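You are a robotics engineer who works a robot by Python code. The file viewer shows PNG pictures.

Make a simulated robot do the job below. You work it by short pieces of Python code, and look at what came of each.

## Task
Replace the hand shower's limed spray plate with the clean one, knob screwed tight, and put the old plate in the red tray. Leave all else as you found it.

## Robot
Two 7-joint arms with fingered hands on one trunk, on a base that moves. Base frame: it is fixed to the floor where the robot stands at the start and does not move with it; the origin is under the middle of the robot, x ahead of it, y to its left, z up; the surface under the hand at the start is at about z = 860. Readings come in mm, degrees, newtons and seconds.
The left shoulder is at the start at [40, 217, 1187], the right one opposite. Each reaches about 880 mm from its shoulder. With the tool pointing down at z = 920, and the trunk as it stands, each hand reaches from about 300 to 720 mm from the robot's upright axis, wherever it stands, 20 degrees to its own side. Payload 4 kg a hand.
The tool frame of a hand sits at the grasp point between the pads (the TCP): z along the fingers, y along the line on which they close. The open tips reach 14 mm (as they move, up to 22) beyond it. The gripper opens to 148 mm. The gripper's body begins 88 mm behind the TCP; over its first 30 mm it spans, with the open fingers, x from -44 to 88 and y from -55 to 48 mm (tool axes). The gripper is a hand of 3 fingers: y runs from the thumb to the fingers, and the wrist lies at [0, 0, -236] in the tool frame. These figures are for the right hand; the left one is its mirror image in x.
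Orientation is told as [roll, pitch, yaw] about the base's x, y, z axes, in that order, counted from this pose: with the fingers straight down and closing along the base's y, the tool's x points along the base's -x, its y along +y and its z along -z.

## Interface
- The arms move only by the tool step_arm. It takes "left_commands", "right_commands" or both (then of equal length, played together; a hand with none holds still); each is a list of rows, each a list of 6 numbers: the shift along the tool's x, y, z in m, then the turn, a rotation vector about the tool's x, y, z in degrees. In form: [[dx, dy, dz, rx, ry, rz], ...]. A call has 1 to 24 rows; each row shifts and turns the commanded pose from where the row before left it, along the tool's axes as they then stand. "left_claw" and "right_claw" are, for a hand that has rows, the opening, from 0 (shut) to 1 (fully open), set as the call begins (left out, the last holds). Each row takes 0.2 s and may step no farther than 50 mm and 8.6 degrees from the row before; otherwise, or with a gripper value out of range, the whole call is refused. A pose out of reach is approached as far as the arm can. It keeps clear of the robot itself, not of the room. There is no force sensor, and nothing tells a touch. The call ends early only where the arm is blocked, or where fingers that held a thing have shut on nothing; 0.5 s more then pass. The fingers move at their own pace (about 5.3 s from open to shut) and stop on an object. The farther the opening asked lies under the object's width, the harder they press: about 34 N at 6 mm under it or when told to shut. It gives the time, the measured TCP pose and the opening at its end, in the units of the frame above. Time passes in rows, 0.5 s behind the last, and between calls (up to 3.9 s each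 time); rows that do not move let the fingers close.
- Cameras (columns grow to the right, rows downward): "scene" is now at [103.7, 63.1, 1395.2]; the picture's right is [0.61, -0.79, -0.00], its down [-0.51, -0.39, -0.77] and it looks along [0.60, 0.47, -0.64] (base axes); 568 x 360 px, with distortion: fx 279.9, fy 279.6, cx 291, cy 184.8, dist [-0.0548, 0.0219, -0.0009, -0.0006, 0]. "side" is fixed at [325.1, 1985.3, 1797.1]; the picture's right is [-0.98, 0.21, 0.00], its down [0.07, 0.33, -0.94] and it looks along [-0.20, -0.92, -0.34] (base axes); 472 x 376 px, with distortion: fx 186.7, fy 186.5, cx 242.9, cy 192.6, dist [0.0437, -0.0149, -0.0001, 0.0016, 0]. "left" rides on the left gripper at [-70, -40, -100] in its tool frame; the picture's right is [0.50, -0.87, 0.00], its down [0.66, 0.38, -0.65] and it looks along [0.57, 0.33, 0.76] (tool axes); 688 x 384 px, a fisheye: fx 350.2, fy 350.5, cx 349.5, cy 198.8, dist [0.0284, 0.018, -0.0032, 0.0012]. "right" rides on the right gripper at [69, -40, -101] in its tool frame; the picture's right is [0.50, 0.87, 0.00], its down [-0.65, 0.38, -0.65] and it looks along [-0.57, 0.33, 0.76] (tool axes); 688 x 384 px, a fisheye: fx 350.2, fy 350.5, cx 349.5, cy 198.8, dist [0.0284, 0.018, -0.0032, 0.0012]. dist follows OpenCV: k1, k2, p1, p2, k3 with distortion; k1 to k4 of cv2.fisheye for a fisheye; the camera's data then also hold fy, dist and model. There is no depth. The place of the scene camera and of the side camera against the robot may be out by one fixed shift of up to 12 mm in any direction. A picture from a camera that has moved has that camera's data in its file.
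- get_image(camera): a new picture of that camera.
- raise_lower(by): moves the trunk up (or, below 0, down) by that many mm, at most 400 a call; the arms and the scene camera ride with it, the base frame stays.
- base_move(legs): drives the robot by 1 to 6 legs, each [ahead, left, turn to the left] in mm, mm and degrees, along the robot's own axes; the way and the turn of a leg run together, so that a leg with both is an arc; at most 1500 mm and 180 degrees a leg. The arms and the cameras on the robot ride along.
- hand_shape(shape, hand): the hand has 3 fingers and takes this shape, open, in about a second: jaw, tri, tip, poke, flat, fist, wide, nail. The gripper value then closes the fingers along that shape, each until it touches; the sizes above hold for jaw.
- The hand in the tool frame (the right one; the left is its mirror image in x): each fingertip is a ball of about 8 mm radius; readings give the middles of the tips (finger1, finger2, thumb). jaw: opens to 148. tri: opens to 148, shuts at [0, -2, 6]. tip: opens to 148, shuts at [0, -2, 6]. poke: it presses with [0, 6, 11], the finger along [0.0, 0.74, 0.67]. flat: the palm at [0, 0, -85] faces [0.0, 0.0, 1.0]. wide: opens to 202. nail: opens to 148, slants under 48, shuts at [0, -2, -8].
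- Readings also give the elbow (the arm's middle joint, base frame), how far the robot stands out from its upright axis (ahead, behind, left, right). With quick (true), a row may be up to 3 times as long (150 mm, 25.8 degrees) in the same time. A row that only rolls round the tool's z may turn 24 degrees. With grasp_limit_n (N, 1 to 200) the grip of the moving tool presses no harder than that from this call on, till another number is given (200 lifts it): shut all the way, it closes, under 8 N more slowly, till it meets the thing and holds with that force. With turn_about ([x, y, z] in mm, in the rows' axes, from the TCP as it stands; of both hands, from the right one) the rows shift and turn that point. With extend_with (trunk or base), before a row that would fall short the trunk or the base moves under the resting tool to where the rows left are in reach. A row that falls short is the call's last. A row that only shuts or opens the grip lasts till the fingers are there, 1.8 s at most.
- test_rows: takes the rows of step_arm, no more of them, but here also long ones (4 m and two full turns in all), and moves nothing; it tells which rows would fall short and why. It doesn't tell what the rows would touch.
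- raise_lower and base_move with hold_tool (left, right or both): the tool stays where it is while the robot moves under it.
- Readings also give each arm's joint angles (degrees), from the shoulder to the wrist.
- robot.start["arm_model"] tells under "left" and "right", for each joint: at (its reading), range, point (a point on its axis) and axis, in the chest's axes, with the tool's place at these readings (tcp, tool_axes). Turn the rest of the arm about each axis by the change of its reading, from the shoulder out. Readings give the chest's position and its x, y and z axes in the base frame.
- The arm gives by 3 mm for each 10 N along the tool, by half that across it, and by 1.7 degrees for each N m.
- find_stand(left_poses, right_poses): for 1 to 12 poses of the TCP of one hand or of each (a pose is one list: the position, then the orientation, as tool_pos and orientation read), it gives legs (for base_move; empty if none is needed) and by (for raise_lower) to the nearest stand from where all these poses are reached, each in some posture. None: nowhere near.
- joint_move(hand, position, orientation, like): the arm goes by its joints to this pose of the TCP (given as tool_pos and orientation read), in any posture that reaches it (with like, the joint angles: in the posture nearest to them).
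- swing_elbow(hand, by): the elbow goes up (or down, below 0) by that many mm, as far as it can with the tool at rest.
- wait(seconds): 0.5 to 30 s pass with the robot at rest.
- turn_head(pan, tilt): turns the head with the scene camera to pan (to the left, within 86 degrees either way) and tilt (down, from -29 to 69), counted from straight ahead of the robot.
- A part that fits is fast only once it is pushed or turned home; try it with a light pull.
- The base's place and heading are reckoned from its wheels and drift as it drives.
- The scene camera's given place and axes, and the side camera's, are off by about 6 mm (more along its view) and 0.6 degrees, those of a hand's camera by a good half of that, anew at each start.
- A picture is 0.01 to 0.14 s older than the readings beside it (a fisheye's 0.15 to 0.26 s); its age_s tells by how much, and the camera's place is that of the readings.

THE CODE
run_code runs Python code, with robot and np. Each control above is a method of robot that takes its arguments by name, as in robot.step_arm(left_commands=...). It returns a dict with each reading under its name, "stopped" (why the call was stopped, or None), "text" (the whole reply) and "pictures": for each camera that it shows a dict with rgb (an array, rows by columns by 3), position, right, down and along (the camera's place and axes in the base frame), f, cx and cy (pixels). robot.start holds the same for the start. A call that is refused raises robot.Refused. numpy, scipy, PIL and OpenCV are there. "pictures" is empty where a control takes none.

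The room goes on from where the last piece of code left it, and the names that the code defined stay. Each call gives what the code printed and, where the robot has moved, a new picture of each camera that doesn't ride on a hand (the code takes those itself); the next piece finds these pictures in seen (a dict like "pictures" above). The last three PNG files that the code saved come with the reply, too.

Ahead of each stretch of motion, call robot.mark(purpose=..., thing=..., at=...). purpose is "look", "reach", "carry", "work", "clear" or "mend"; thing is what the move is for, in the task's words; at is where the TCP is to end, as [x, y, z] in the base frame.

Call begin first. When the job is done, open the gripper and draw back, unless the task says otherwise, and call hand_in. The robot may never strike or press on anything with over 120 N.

Request:
begin()

```text
The code runs in /workdir/runs/start0.
time: 0.0
left_tool_pos: [163.4, 587.1, 1134.0]
left_orientation: [-0.1, 0.1, 0.0]
left_opening: 147.9
left_shape: jaw
left_fingertips: [[-71.4, 41.4, 5.8], [71.3, 41.1, 6.4], [0.3, -81.8, 6.0]]
left_joint angles: [110.7, 22.6, 64.3, 108.5, 23.2, 123.8, 89.4]
left_elbow: [343.2, 381.4, 1314.1]
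right_tool_pos: [383.6, 9.8, 1117.4]
right_orientation: [0.0, 0.3, -0.1]
right_opening: 147.9
right_shape: jaw
right_fingertips: [[71.4, 41.3, 5.4], [-70.1, 41.4, 6.6], [0.4, -82.1, 6.1]]
right_joint angles: [104.1, 11.7, -74.3, 106.2, -117.9, 129.7, 142.0]
right_elbow: [390.0, -263.4, 1283.3]
trunk travel left (down, up): [-357.0, 148.0]
robot x, y, heading: [0.9, -1.4, -0.1]
stands out: [467.0, 276.0, 643.0, 322.0]
chest position: [4.5, 1.9, 1185.9]
chest axes: [[1.0, 0.0, -0.004], [0.0, 1.0, -0.0017], [0.004, 0.0017, 1.0]]
head pan, tilt: [37.9, 39.7]
at 0 s; pictures: scene, side
```

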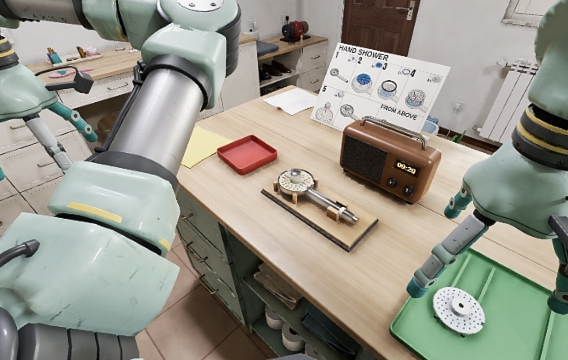

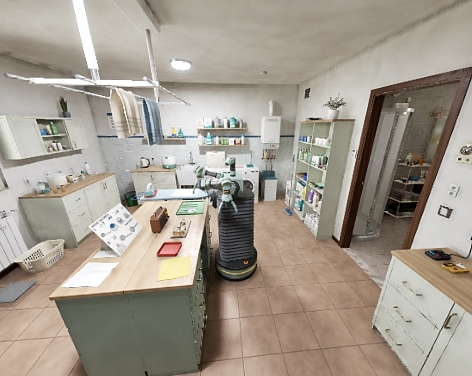

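```python
import numpy as np, cv2
from PIL import Image
print(robot.start.keys())
print(robot.start['arm_model'])
def sv(p,name,scale=2,box=None):
    im=Image.fromarray(p['rgb'])
    if box: im=im.crop(box)
    im=im.resize((int(im.width*scale),int(im.height*scale)),Image.LANCZOS); im.save(name)
P={}
for c in ['scene','left','right']:
    r=robot.get_image(camera=c)
    P[c]=r['pictures'][c]
    print({k:v for k,v in P[c].items() if k!='rgb'})
sv(P['scene'],'scene.png',3)
sv(P['left'],'left.png',2)
sv(P['right'],'right.png',2)
```

```text
dict_keys(['stopped', 'text', 'time', 'left_tool_pos', 'left_orientation', 'left_opening', 'left_shape', 'left_fingertips', 'left_joint angles', 'left_elbow', 'right_tool_pos', 'right_orientation', 'right_opening', 'right_shape', 'right_fingertips', 'right_joint angles', 'right_elbow', 'trunk travel left (down, up)', 'robot x, y, heading', 'stands out', 'chest position', 'chest axes', 'head pan, tilt', 'pictures', 'arm_model'])
{'left': {'at': [110.7, 22.64, 64.31, 108.48, 23.16, 123.78, 89.44], 'range': [[-66.0, 170.0], [-23.0, 147.0], [-147.0, 147.0], [2.0, 144.0], [-164.0, 164.0], [-164.0, 164.0], [-172.0, 172.0]], 'point': [[35.2, 144.4, 1.2], [35.2, 214.5, 1.3], [129.7, 256.6, 37.5], [335.7, 379.9, 130.5], [291.1, 458.0, 157.1], [153.7, 583.9, 187.9], [154.1, 584.1, 132.9]], 'axis': [[0.0, -1.0, -0.0017], [-0.3572, -0.0016, 0.934], [-0.8621, -0.3843, -0.3303], [-0.166, -0.4017, 0.9006], [0.7273, -0.6666, -0.1633], [0.0048, -0.8671, 0.4981], [-0.007, -0.0024, 1.0]], 'slides': [False, False, False, False, False, False, False], 'tcp': [155.3, 584.5, -47.7], 'tool_axes': [[-1.0, 0.0001, -0.007], [0.0001, 1.0, 0.0024], [0.007, 0.0024, -1.0]]}, 'right': {'at': [104.14, 11.7, -74.34, 106.23, -117.94, 129.69, 142.0], 'range': [[-66.0, 170.0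], [-23.0, 147.0], [-147.0, 147.0], [2.0, 144.0], [-164.0, 164.0], [-164.0, 164.0], [-172.0, 172.0]], 'point': [[35.2, -148.4, 0.7], [35.2, -218.6, 0.6], [139.2, -240.9, 27.2], [385.4, -264.5, 98.6], [400.6, -176.9, 128.8], [372.7, 4.7, 172.5], [373.0, 4.9, 117.5]], 'axis': [[0.0, -1.0, -0.0017], [0.2481, 0.0017, -0.9687], [0.9486, -0.2032, 0.2426], [-0.2919, -0.2659, 0.9187], [-0.1479, 0.9616, 0.2313], [-0.6784, 0.5366, -0.5019], [0.0054, 0.0036, -1.0]], 'slides': [False, False, False, False, False, False, False], 'tcp': [374.0, 5.5, -63.2], 'tool_axes': [[-1.0, 0.0025, -0.0054], [0.0024, 1.0, 0.0036], [0.0054, 0.0036, -1.0]]}}
{'position': array([ 103.7,   63.1, 1395.2]), 'right': array([ 0.6142, -0.7891, -0.0011]), 'down': array([-0.5077, -0.394 , -0.7662]), 'along': array([ 0.6042,  0.4712, -0.6426]), 'f': 279.9, 'cx': 291.0, 'cy': 184.8, 'fy': 279.6, 'dist': array([-0.0548,  0.0219, -0.0009, -0.0006,  0.    ]), 'model': 'radial', 'age_s': 0.032}
{'position': array([ 234.4,  547.2, 1234.4]), 'right': array([-0.5004, -0.8658,  0.0022]), 'down': array([-0.6546,  0.38  ,  0.6535]), 'along': array([-0.5667,  0.3256, -0.7569]), 'f': 350.2, 'cx': 349.5, 'cy': 198.8, 'fy': 350.5, 'dist': array([ 0.0284,  0.018 , -0.0032,  0.0012]), 'model': 'fisheye', 'age_s': 0.197}
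{'position': array([ 314.3,  -29.4, 1218.2]), 'right': array([-0.4985,  0.8669,  0.002 ]), 'down': array([0.6574, 0.3766, 0.6527]), 'along': array([ 0.5651,  0.3267, -0.7576]), 'f': 350.2, 'cx': 349.5, 'cy': 198.8, 'fy': 350.5, 'dist': array([ 0.0284,  0.018 , -0.0032,  0.0012]), 'model': 'fisheye', 'age_s': 0.199}
at 0 s; pictures: scene.png, left.png, right.png
```

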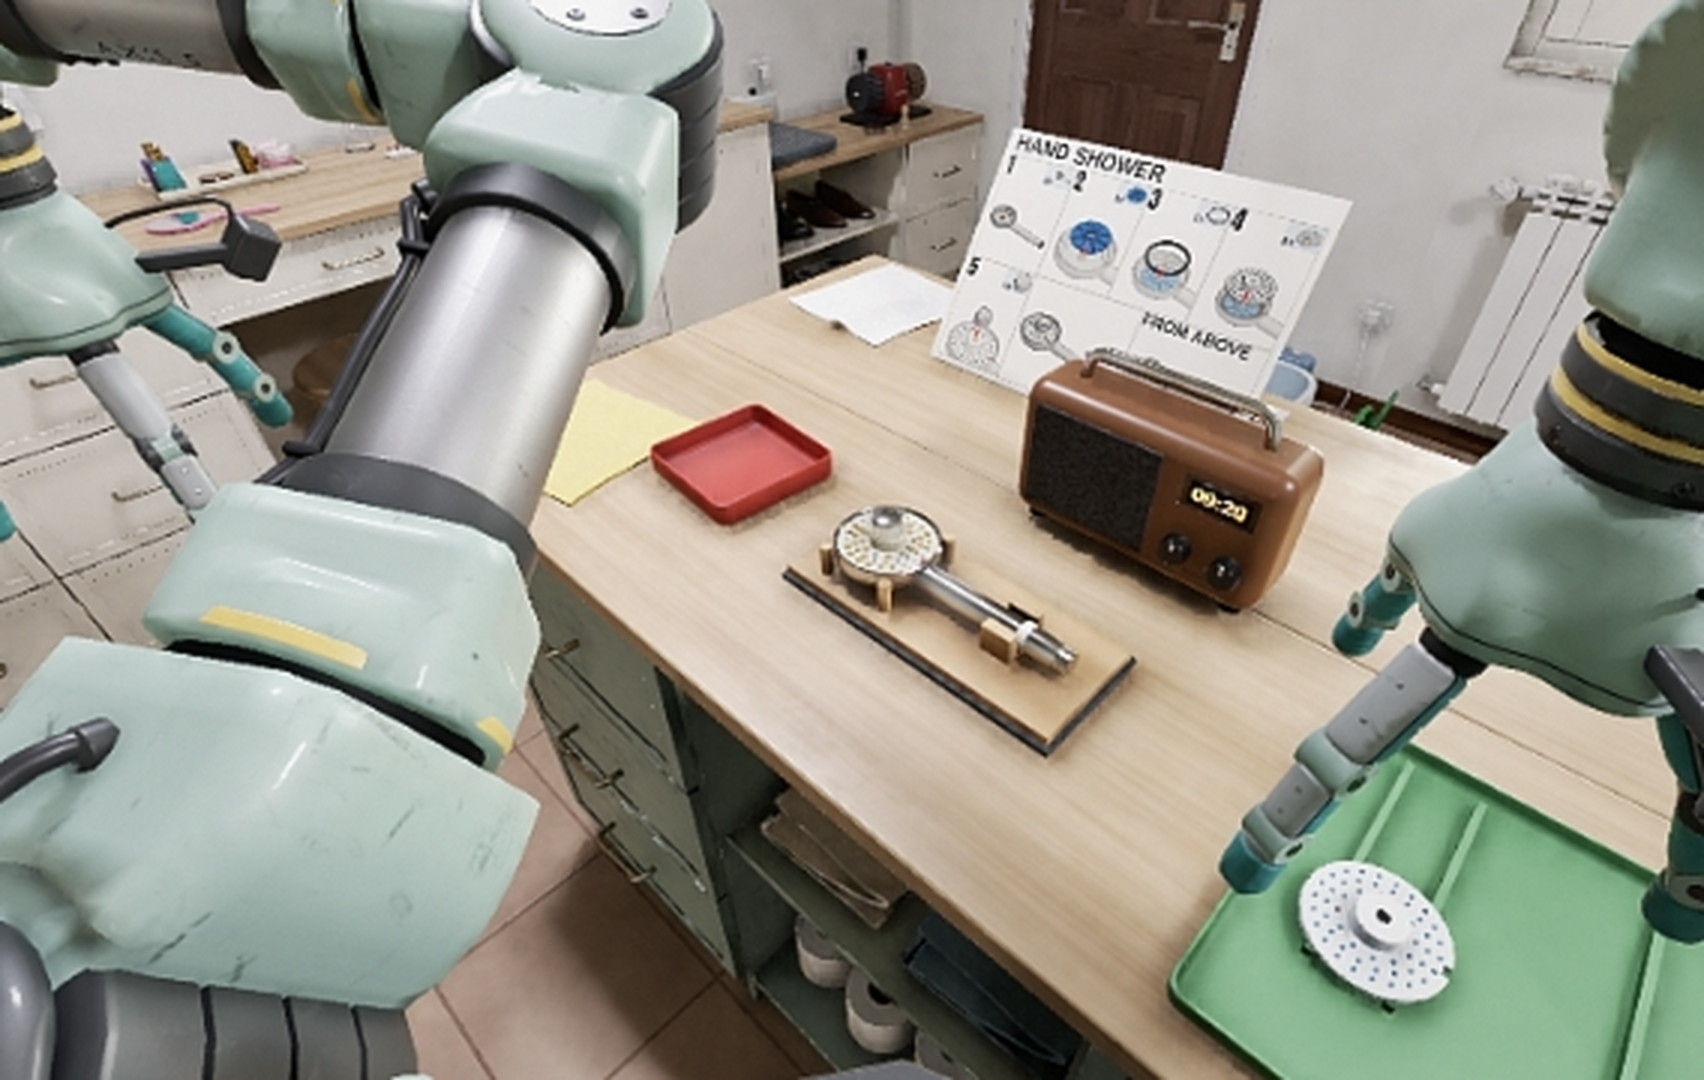

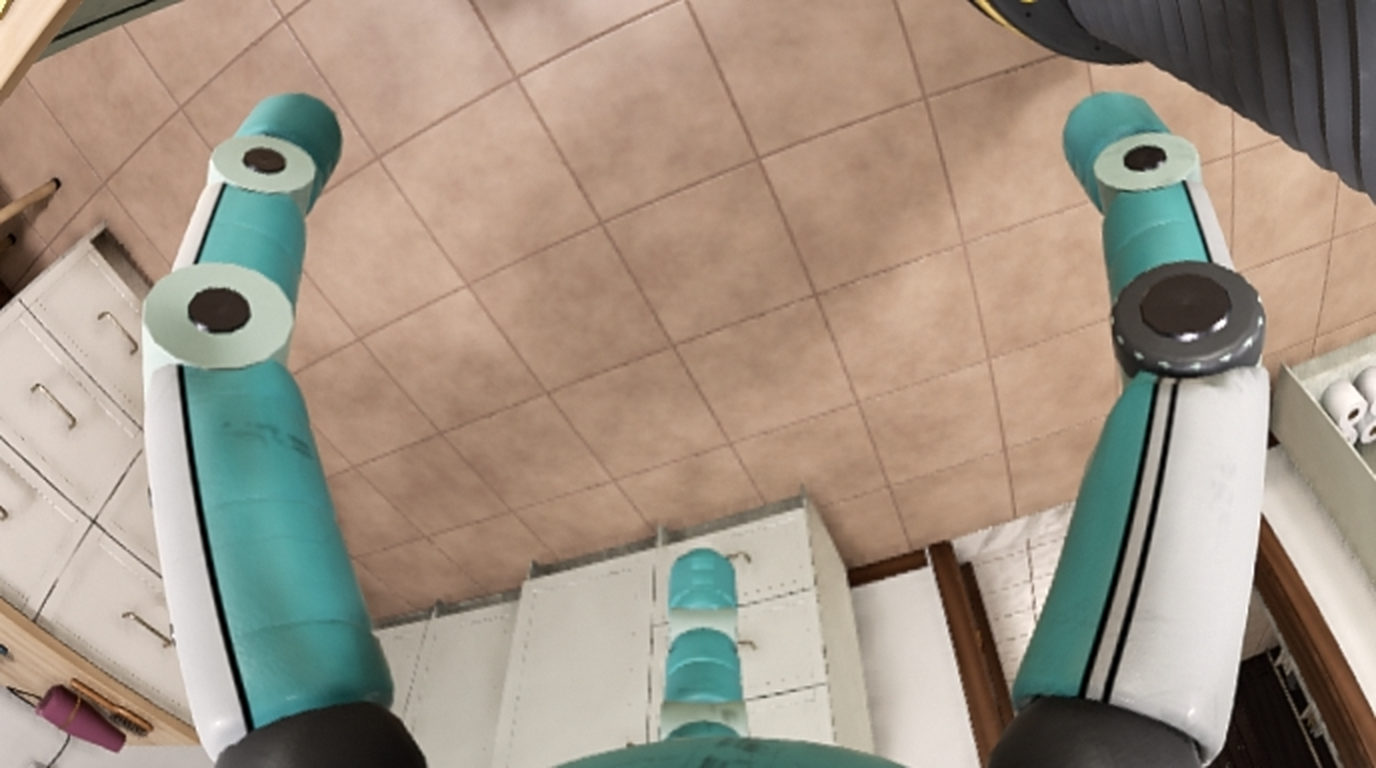

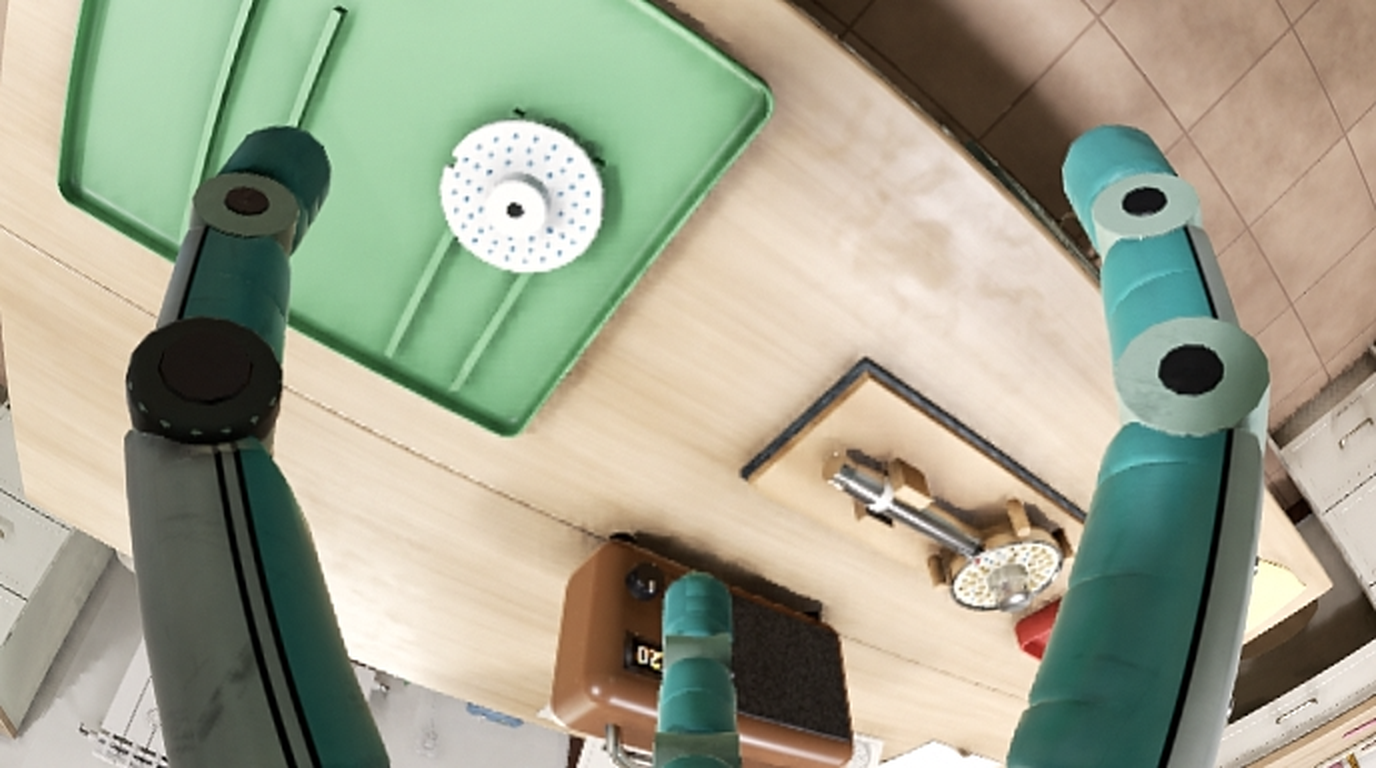

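```python
def avg(c,n=8):
    ps=[robot.get_image(camera=c)['pictures'][c] for i in range(n)]
    p=dict(ps[-1]); p['rgb']=np.mean([q['rgb'].astype(float) for q in ps],0).round().astype(np.uint8); return p
S0=avg('scene');R0=avg('right')
sv(S0,'a.png',9,(305,35,460,145))
sv(S0,'b.png',10,(255,155,385,260))
sv(R0,'c.png',9,(400,210,550,320))
```

```text
at 0 s; pictures: a.png, b.png, c.png
```

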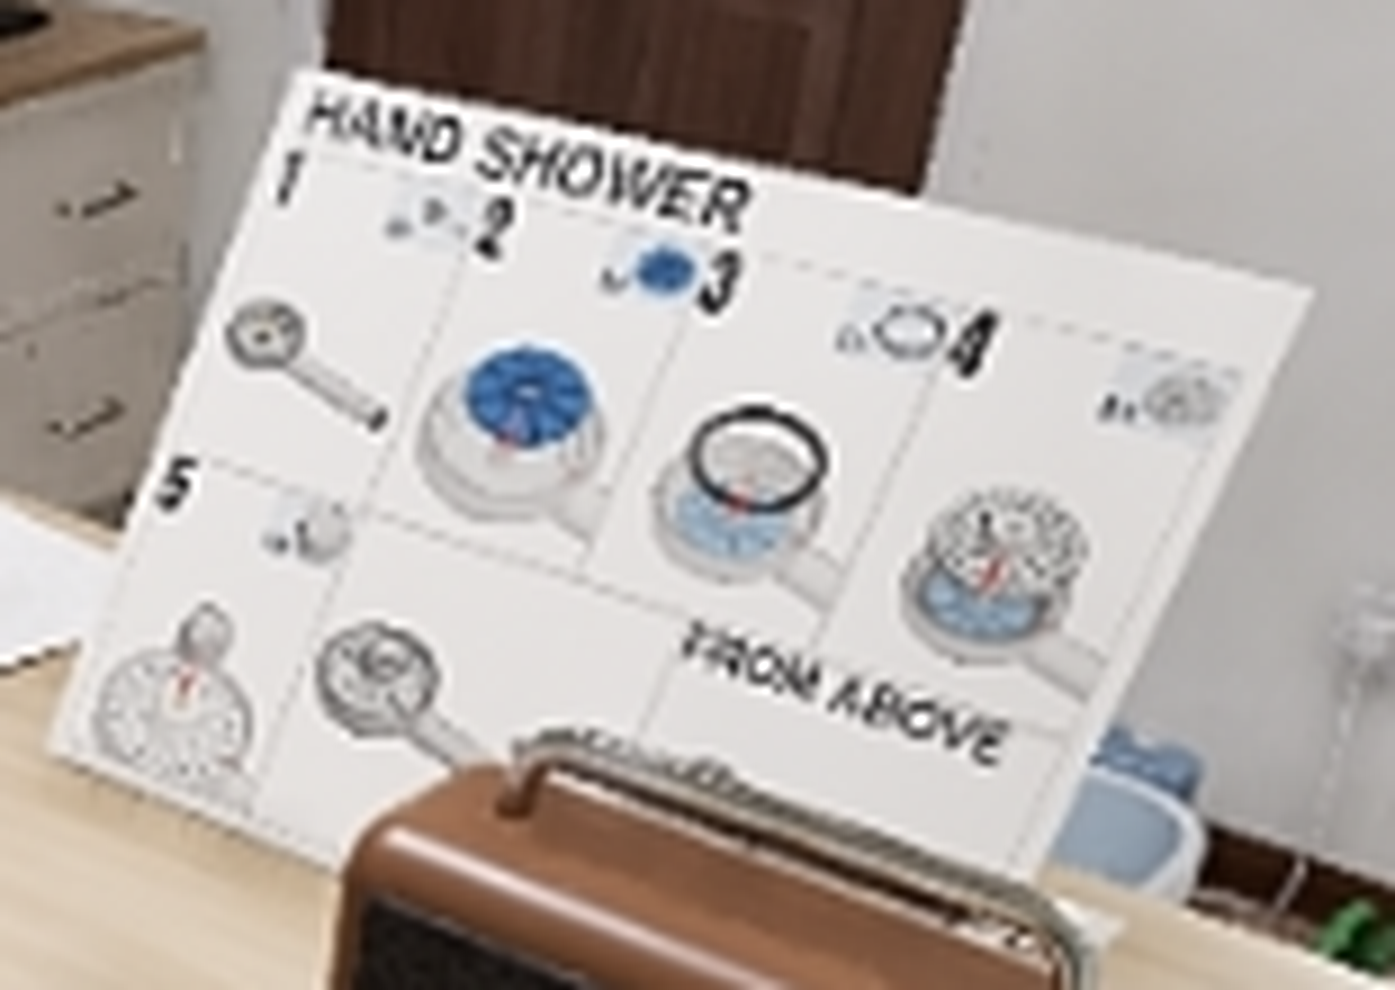

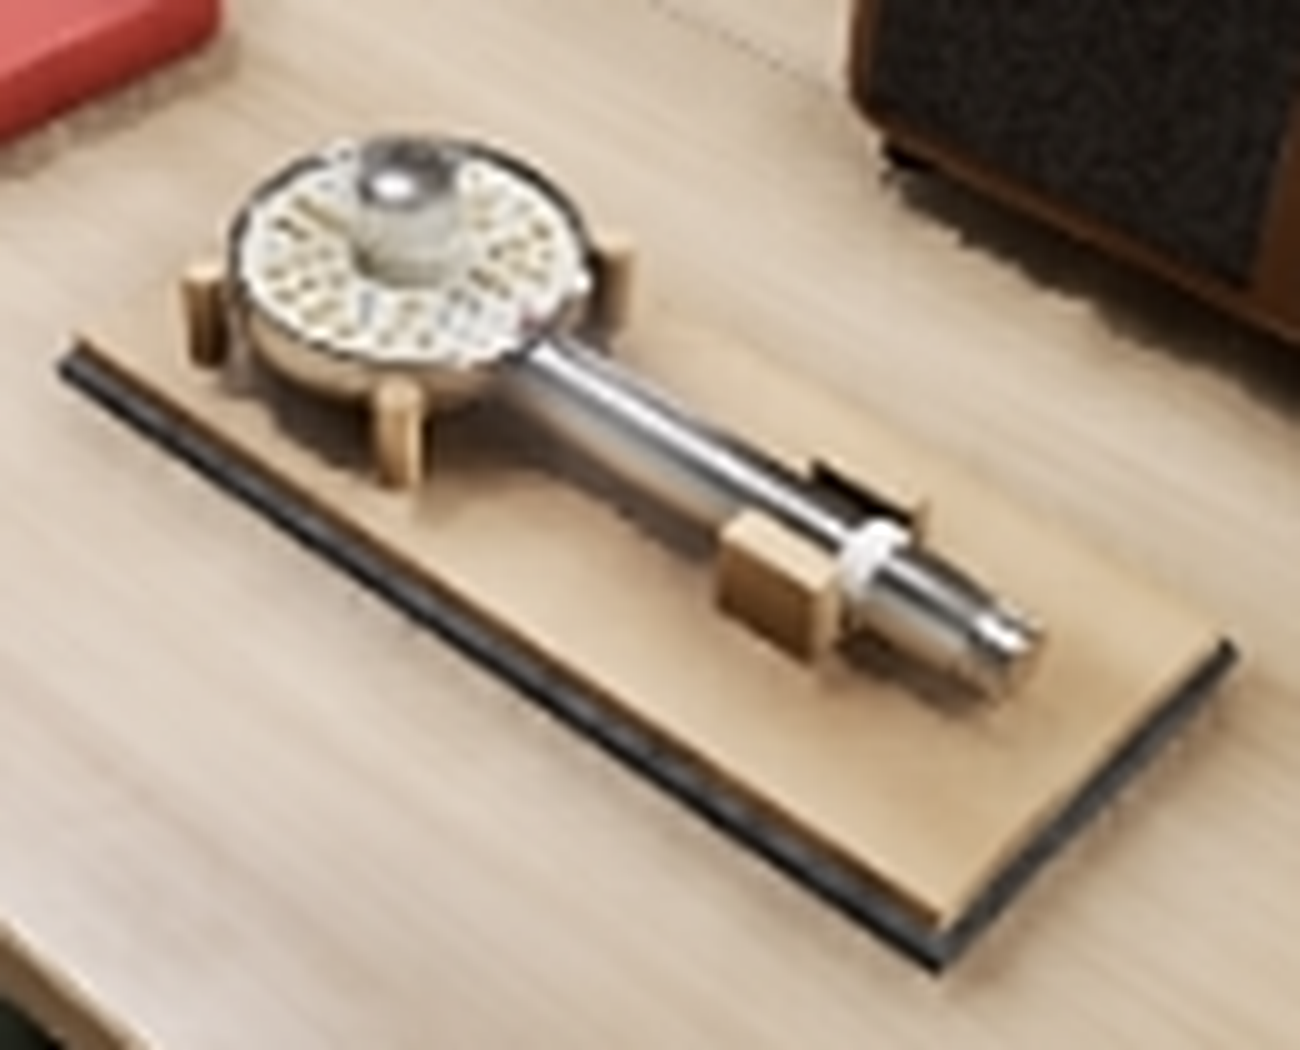

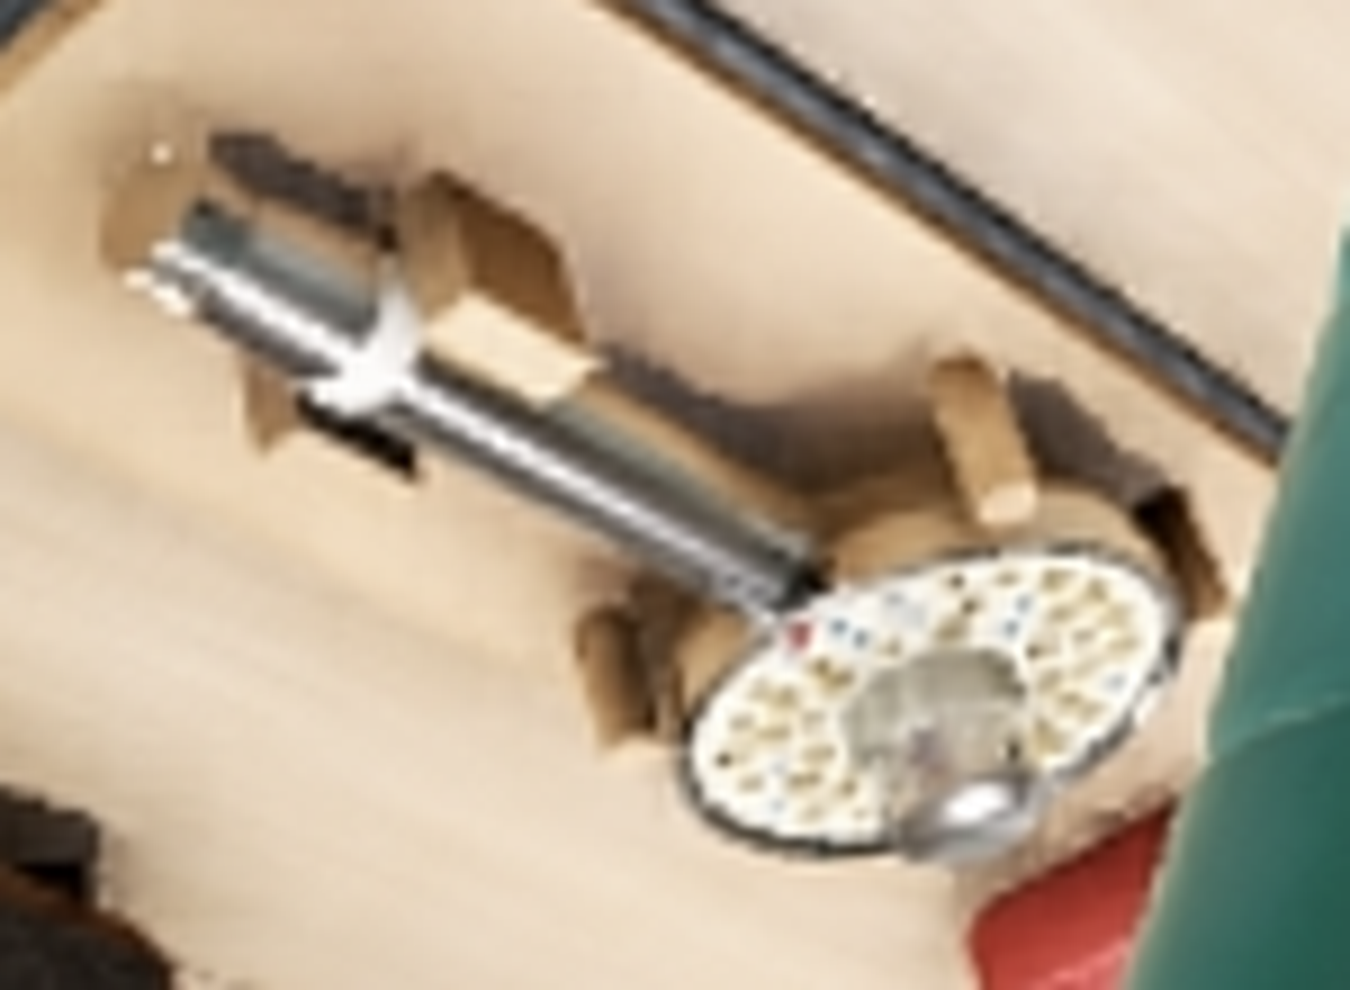

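```python
from scipy.spatial.transform import Rotation as Rot
from scipy.optimize import least_squares
def Kof(p): return np.array([[p['f'],0,p['cx']],[0,p['fy'],p['cy']],[0,0,1.]])
def Rc(p):
    M=np.array([p['right'],p['down'],p['along']],float).T
    u,s,vt=np.linalg.svd(M); return u@vt
def ray(p,uv):
    a=np.array(uv,float).reshape(-1,1,2)
    if p['model']=='fisheye': n=cv2.fisheye.undistortPoints(a,Kof(p),np.array(p['dist'],float))
    else: n=cv2.undistortPointsIter(a,Kof(p),np.array(p['dist'],float),None,None,(3,100,1e-9))
    n=n.reshape(-1,2); d=np.c_[n,np.ones(len(n))]@Rc(p).T
    d/=np.linalg.norm(d,axis=1)[:,None]
    return d[0] if np.ndim(uv)==1 else d
def proj(p,X):
    Xc=(np.array(X,float).reshape(-1,3)-p['position'])@Rc(p)
    if p['model']=='fisheye':
        r=np.hypot(Xc[:,0],Xc[:,1]); th=np.arctan2(r,Xc[:,2]); k=p['dist']
        td=th*(1+k[0]*th**2+k[1]*th**4+k[2]*th**6+k[3]*th**8)
        uv=np.c_[p['f']*td*Xc[:,0]/np.maximum(r,1e-9)+p['cx'],p['fy']*td*Xc[:,1]/np.maximum(r,1e-9)+p['cy']]
    else:
        uv=cv2.projectPoints(Xc.reshape(-1,1,3),np.zeros(3),np.zeros(3),Kof(p),np.array(p['dist'],float))[0].reshape(-1,2)
    return uv[0] if np.ndim(X)==1 else uv
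def onz(p,uv,z):
    d=ray(p,uv); 
    if d.ndim==1: return p['position']+d*(z-p['position'][2])/d[2]
    return p['position']+d*((z-p['position'][2])/d[:,2])[:,None]
def tri(*obs):
    A=np.zeros((3,3));b=np.zeros(3)
    for p,uv in obs:
        d=ray(p,uv); M=np.eye(3)-np.outer(d,d); A+=M;b+=M@p['position']
    X=np.linalg.solve(A,b)
    return X.round(1),[np.round(proj(p,X)-uv,1) for p,uv in obs]
def ortho(p,c,z,half=70,res=0.15):
    n=int(2*half/res); g=(np.arange(n)-n/2+.5)*res
    # up = +x, left = +y
    X=c[0]-g[:,None]+0*g[None,:]; Y=c[1]-g[None,:]+0*g[:,None]
    uv=proj(p,np.c_[X.ravel(),Y.ravel(),np.full(X.size,z)]).reshape(n,n,2).astype(np.float32)
    return cv2.remap(p['rgb'],uv[...,0],uv[...,1],cv2.INTER_CUBIC)
def px(x,y,s,box=(0,0)): return np.array([x/s+box[0]-.5,y/s+box[1]-.5])
np.set_printoptions(suppress=True,precision=2,linewidth=150)
print('hub hole',tri((S0,px(1384,915,3)),(R0,px(515,210,2))))
print('notch',tri((S0,px(1446,969,3)),(R0,px(453,161,2))))
print('red key',tri((S0,px(528,322,10,(255,155))),(R0,px(798,634,9,(400,210)))))
print('knob top',tri((S0,px(405,172,10,(255,155))),(R0,px(968,815,9,(400,210)))))
print('board corner',tri((S0,px(938,972,10,(255,155))),(R0,px(866,356,2))))
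print('board corner2',tri((S0,px(1238,655,10,(255,155))),(R0,px(740,473,2))))
for q in [(652,452),(755,403),(833,452),(725,505)]: print('red',onz(S0,px(*q,3),880))
for q in [(1172,980),(1410,745)]: print('green',onz(S0,px(*q,3),875))
for q in [(540,550),(1150,1070)]: print('edge',onz(S0,px(*q,3),860))
for q in [(1030,515),(1240,612)]: print('radio',onz(S0,px(*q,3),860))
sv(S0,'a.png',12,(420,275,500,345))
sv(R0,'b.png',10,(205,40,320,150))
sd=avg('side'); sv(sd,'c.png',7,(80,150,270,310))
```

```text
hub hole (array([490.4, -35.5, 898.3]), [array([0.1, 0.2]), array([0.1, 0.3])])
notch (array([483.5, -75.6, 890.4]), [array([0. , 0.1]), array([0.1, 0.1])])
red key (array([584.4, 382.1, 906.4]), [array([ 0. , -0.1]), array([ 0.1, -0.2])])
knob top (array([592.5, 430.5, 928.8]), [array([-0.1,  0.2]), array([-0.1,  0.3])])
board corner (array([495.9, 200.8, 860.9]), [array([-0. ,  0.3]), array([0. , 0.5])])
board corner2 (array([631.1, 187.9, 860.7]), [array([-0.1,  0.5]), array([-0.1,  0.8])])
red [578.24 750.62 880.  ]
red [728.44 735.39 880.  ]
red [702.77 589.06 880.  ]
red [558.07 612.85 880.  ]
green [386.38  54.3  875.  ]
green [666.62 -22.44 875.  ]
edge [407.24 727.58 860.  ]
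edge [337.83  43.2  860.  ]
radio [760.51 367.17 860.  ]
radio [750.58 137.93 860.  ]
at 0 s; pictures: a.png, b.png, c.png
```

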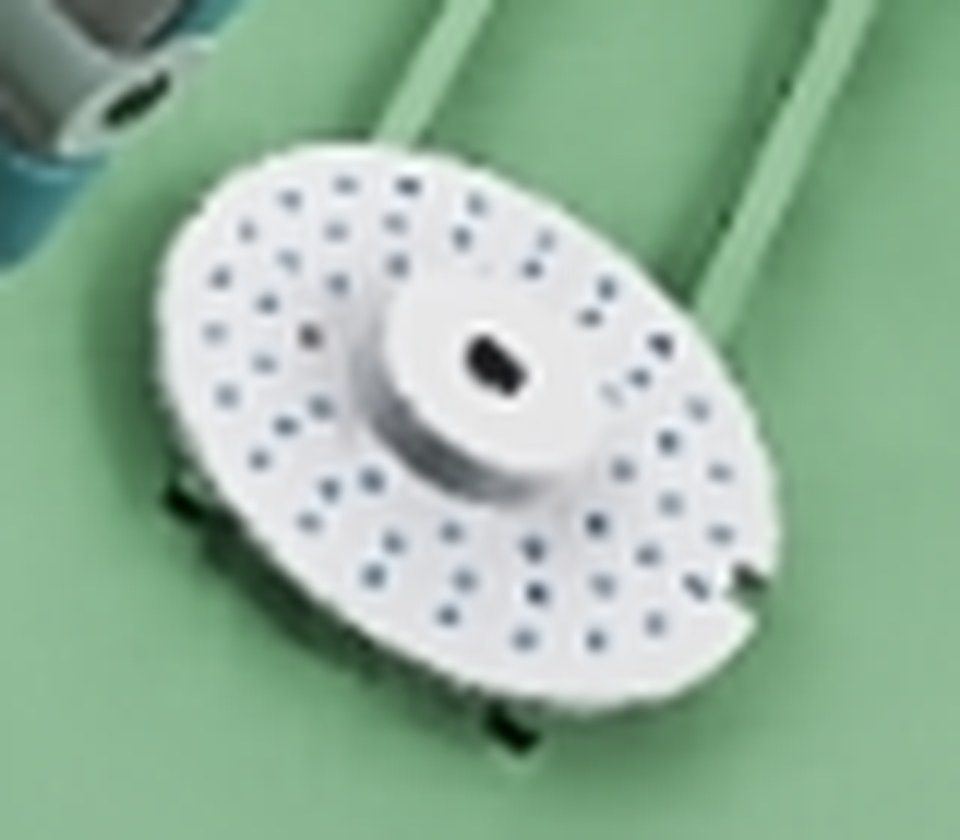

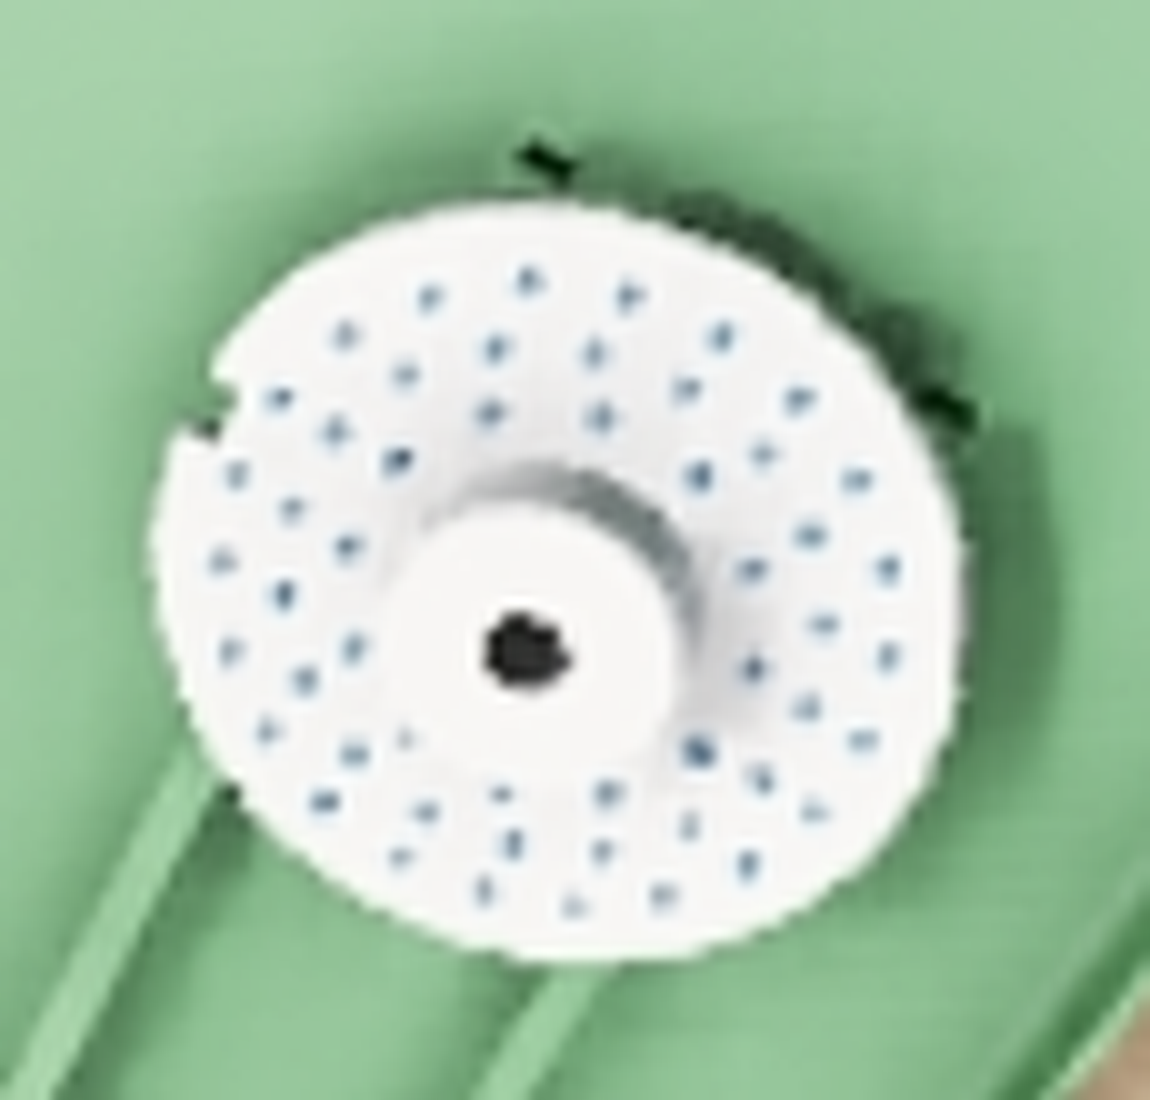

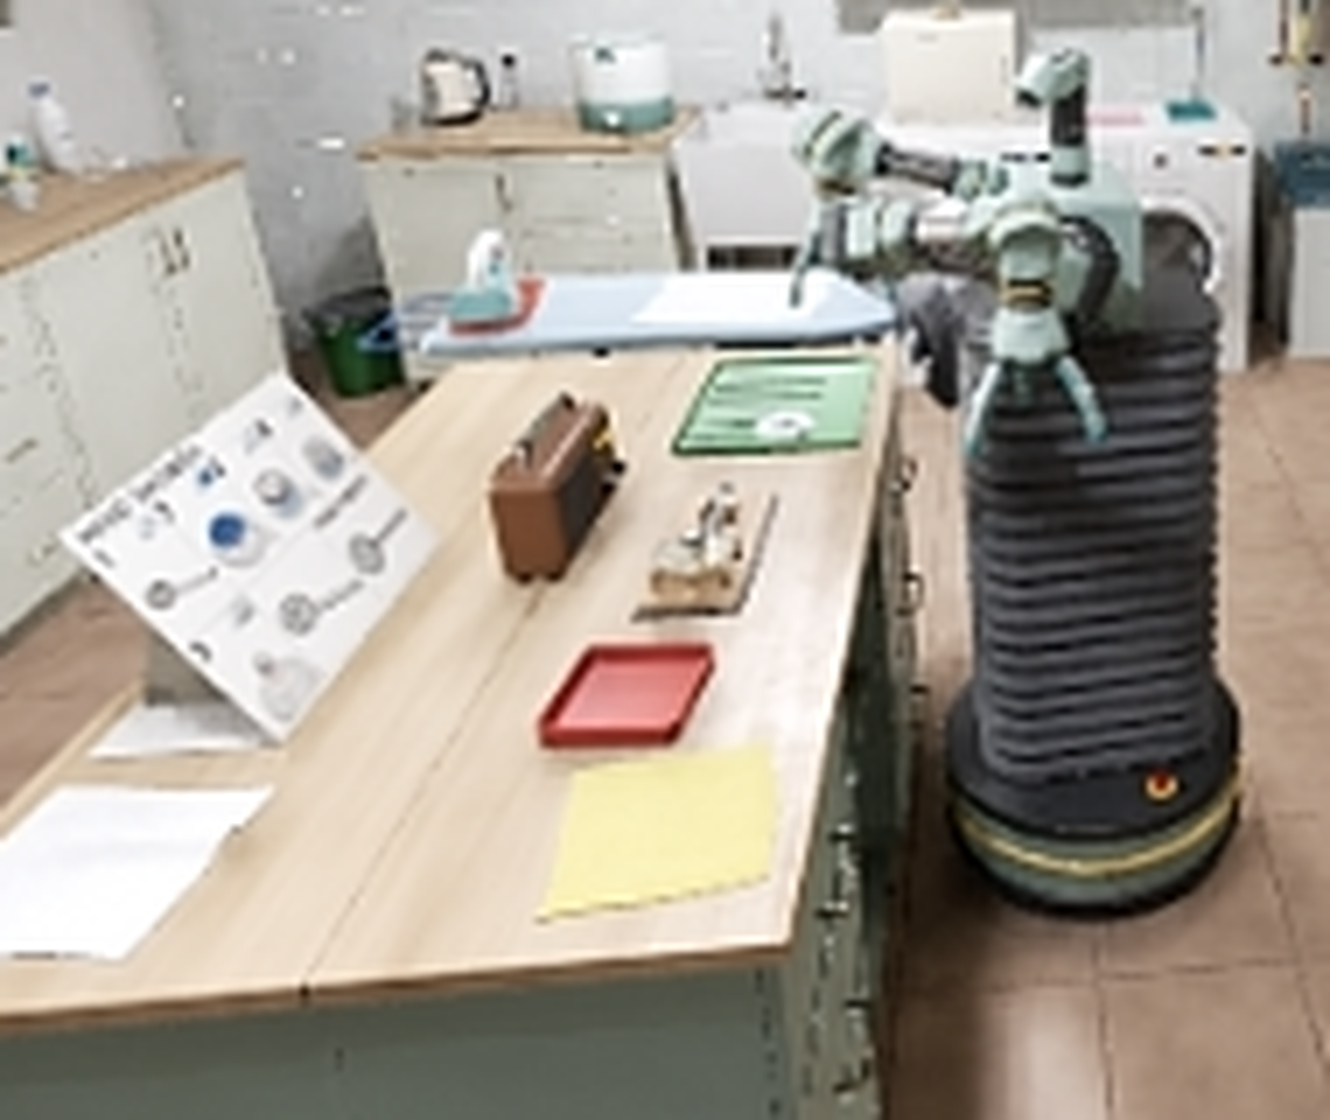

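```python
def og(p,c,z,half=70,res=0.2,step=10,circles=()):
    im=ortho(p,c,z,half,res).copy(); n=im.shape[0]
    ov=im.copy()
    for v in np.arange(np.ceil((c[0]-half)/step)*step,c[0]+half,step):
        r=int(round((c[0]-v)/res+n/2-.5)); cv2.line(ov,(0,r),(n,r),(0,0,255),1); cv2.putText(im,str(int(v)),(2,r-2),0,.4,(255,0,0),1);cv2.putText(ov,str(int(v)),(2,r-2),0,.4,(255,0,0),1)
    for v in np.arange(np.ceil((c[1]-half)/step)*step,c[1]+half,step):
        r=int(round((c[1]-v)/res+n/2-.5)); cv2.line(ov,(r,0),(r,n),(0,0,255),1); cv2.putText(im,str(int(v)),(r+2,12),0,.4,(255,0,0),1);cv2.putText(ov,str(int(v)),(r+2,12),0,.4,(255,0,0),1)
    im=cv2.addWeighted(im,.75,ov,.25,0)
    for (x,y,r) in circles:
        cv2.circle(im,(int(((c[1]-y)/res+n/2-.5)*16),int(((c[0]-x)/res+n/2-.5)*16)),int(r/res*16),(255,0,255),1,cv2.LINE_AA,4)
    return im
Image.fromarray(np.hstack([og(S0,(490,-36),888),og(R0,(490,-36),888)])).save('a.png')
Image.fromarray(np.hstack([og(S0,(590,425),906),og(R0,(590,425),906)])).save('b.png')
Image.fromarray(og(S0,(650,300),860,half=550,res=1,step=50)).save('c.png')
# nozzle fit on clean plate
def dots(p,box,thr=14):
    g=p['rgb'][box[1]:box[3],box[0]:box[2],0].astype(np.float32)
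    bg=cv2.morphologyEx(g,cv2.MORPH_CLOSE,np.ones((5,5),np.uint8))
    d=bg-g
    from scipy import ndimage as ni
    l,n=ni.label(d>thr)
    return np.array([(c[1]+box[0],c[0]+box[1]) for c in ni.center_of_mass(d,l,range(1,n+1))])
D=dots(R0,(215,55,305,140),30)
W=onz(R0,D,888)
c=W[:,:2].mean(0)
for w in W: print(np.round(np.hypot(*(w[:2]-[490.4,-35.5])),1),np.round(np.degrees(np.arctan2(w[1]+35.5,w[0]-490.4))),end=' | ')
```

```text
48.6 -158.0 | 47.0 174.0 | 36.3 -154.0 | 35.9 -138.0 | 36.3 -171.0 | 35.9 -122.0 | 36.5 173.0 | 29.2 -147.0 | 29.3 -167.0 | 47.6 153.0 | 29.2 -128.0 | 29.5 174.0 | 36.4 157.0 | 48.2 145.0 | 40.1 -96.0 | 35.7 -105.0 | 22.4 -142.0 | 22.7 -172.0 | 29.1 -107.0 | 29.5 154.0 | 46.3 141.0 | 22.3 -112.0 | 35.6 -89.0 | 13.0 165.0 | 22.8 158.0 | 36.3 141.0 | 28.9 -87.0 | 29.5 134.0 | 22.1 -82.0 | 35.4 -72.0 | 36.4 125.0 | 22.7 129.0 | 28.5 -67.0 | 3.6 -44.0 | 29.5 114.0 | 22.0 -51.0 | 8.1 -26.0 | 3.4 -2.0 | 3.0 38.0 | 35.7 -55.0 | 36.3 109.0 | 6.0 39.0 | 22.6 100.0 | 28.6 -46.0 | 10.2 14.0 | 29.2 95.0 | 35.7 -39.0 | 23.0 -21.0 | 22.4 69.0 | 36.1 93.0 | 28.7 -26.0 | 29.5 75.0 | 44.9 -32.0 | 22.9 9.0 | 22.3 39.0 | 35.6 -23.0 | 28.9 -6.0 | 35.9 76.0 | 28.9 55.0 | 28.8 14.0 | 29.1 34.0 | 35.8 -6.0 | 36.0 60.0 | 63.1 -32.0 | 35.5 10.0 | 35.6 43.0 | 36.1 26.0 | 65.5 -24.0 | 44.8 21.0 | 73.4 -22.0 |
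at 0 s; pictures: a.png, b.png, c.png
```

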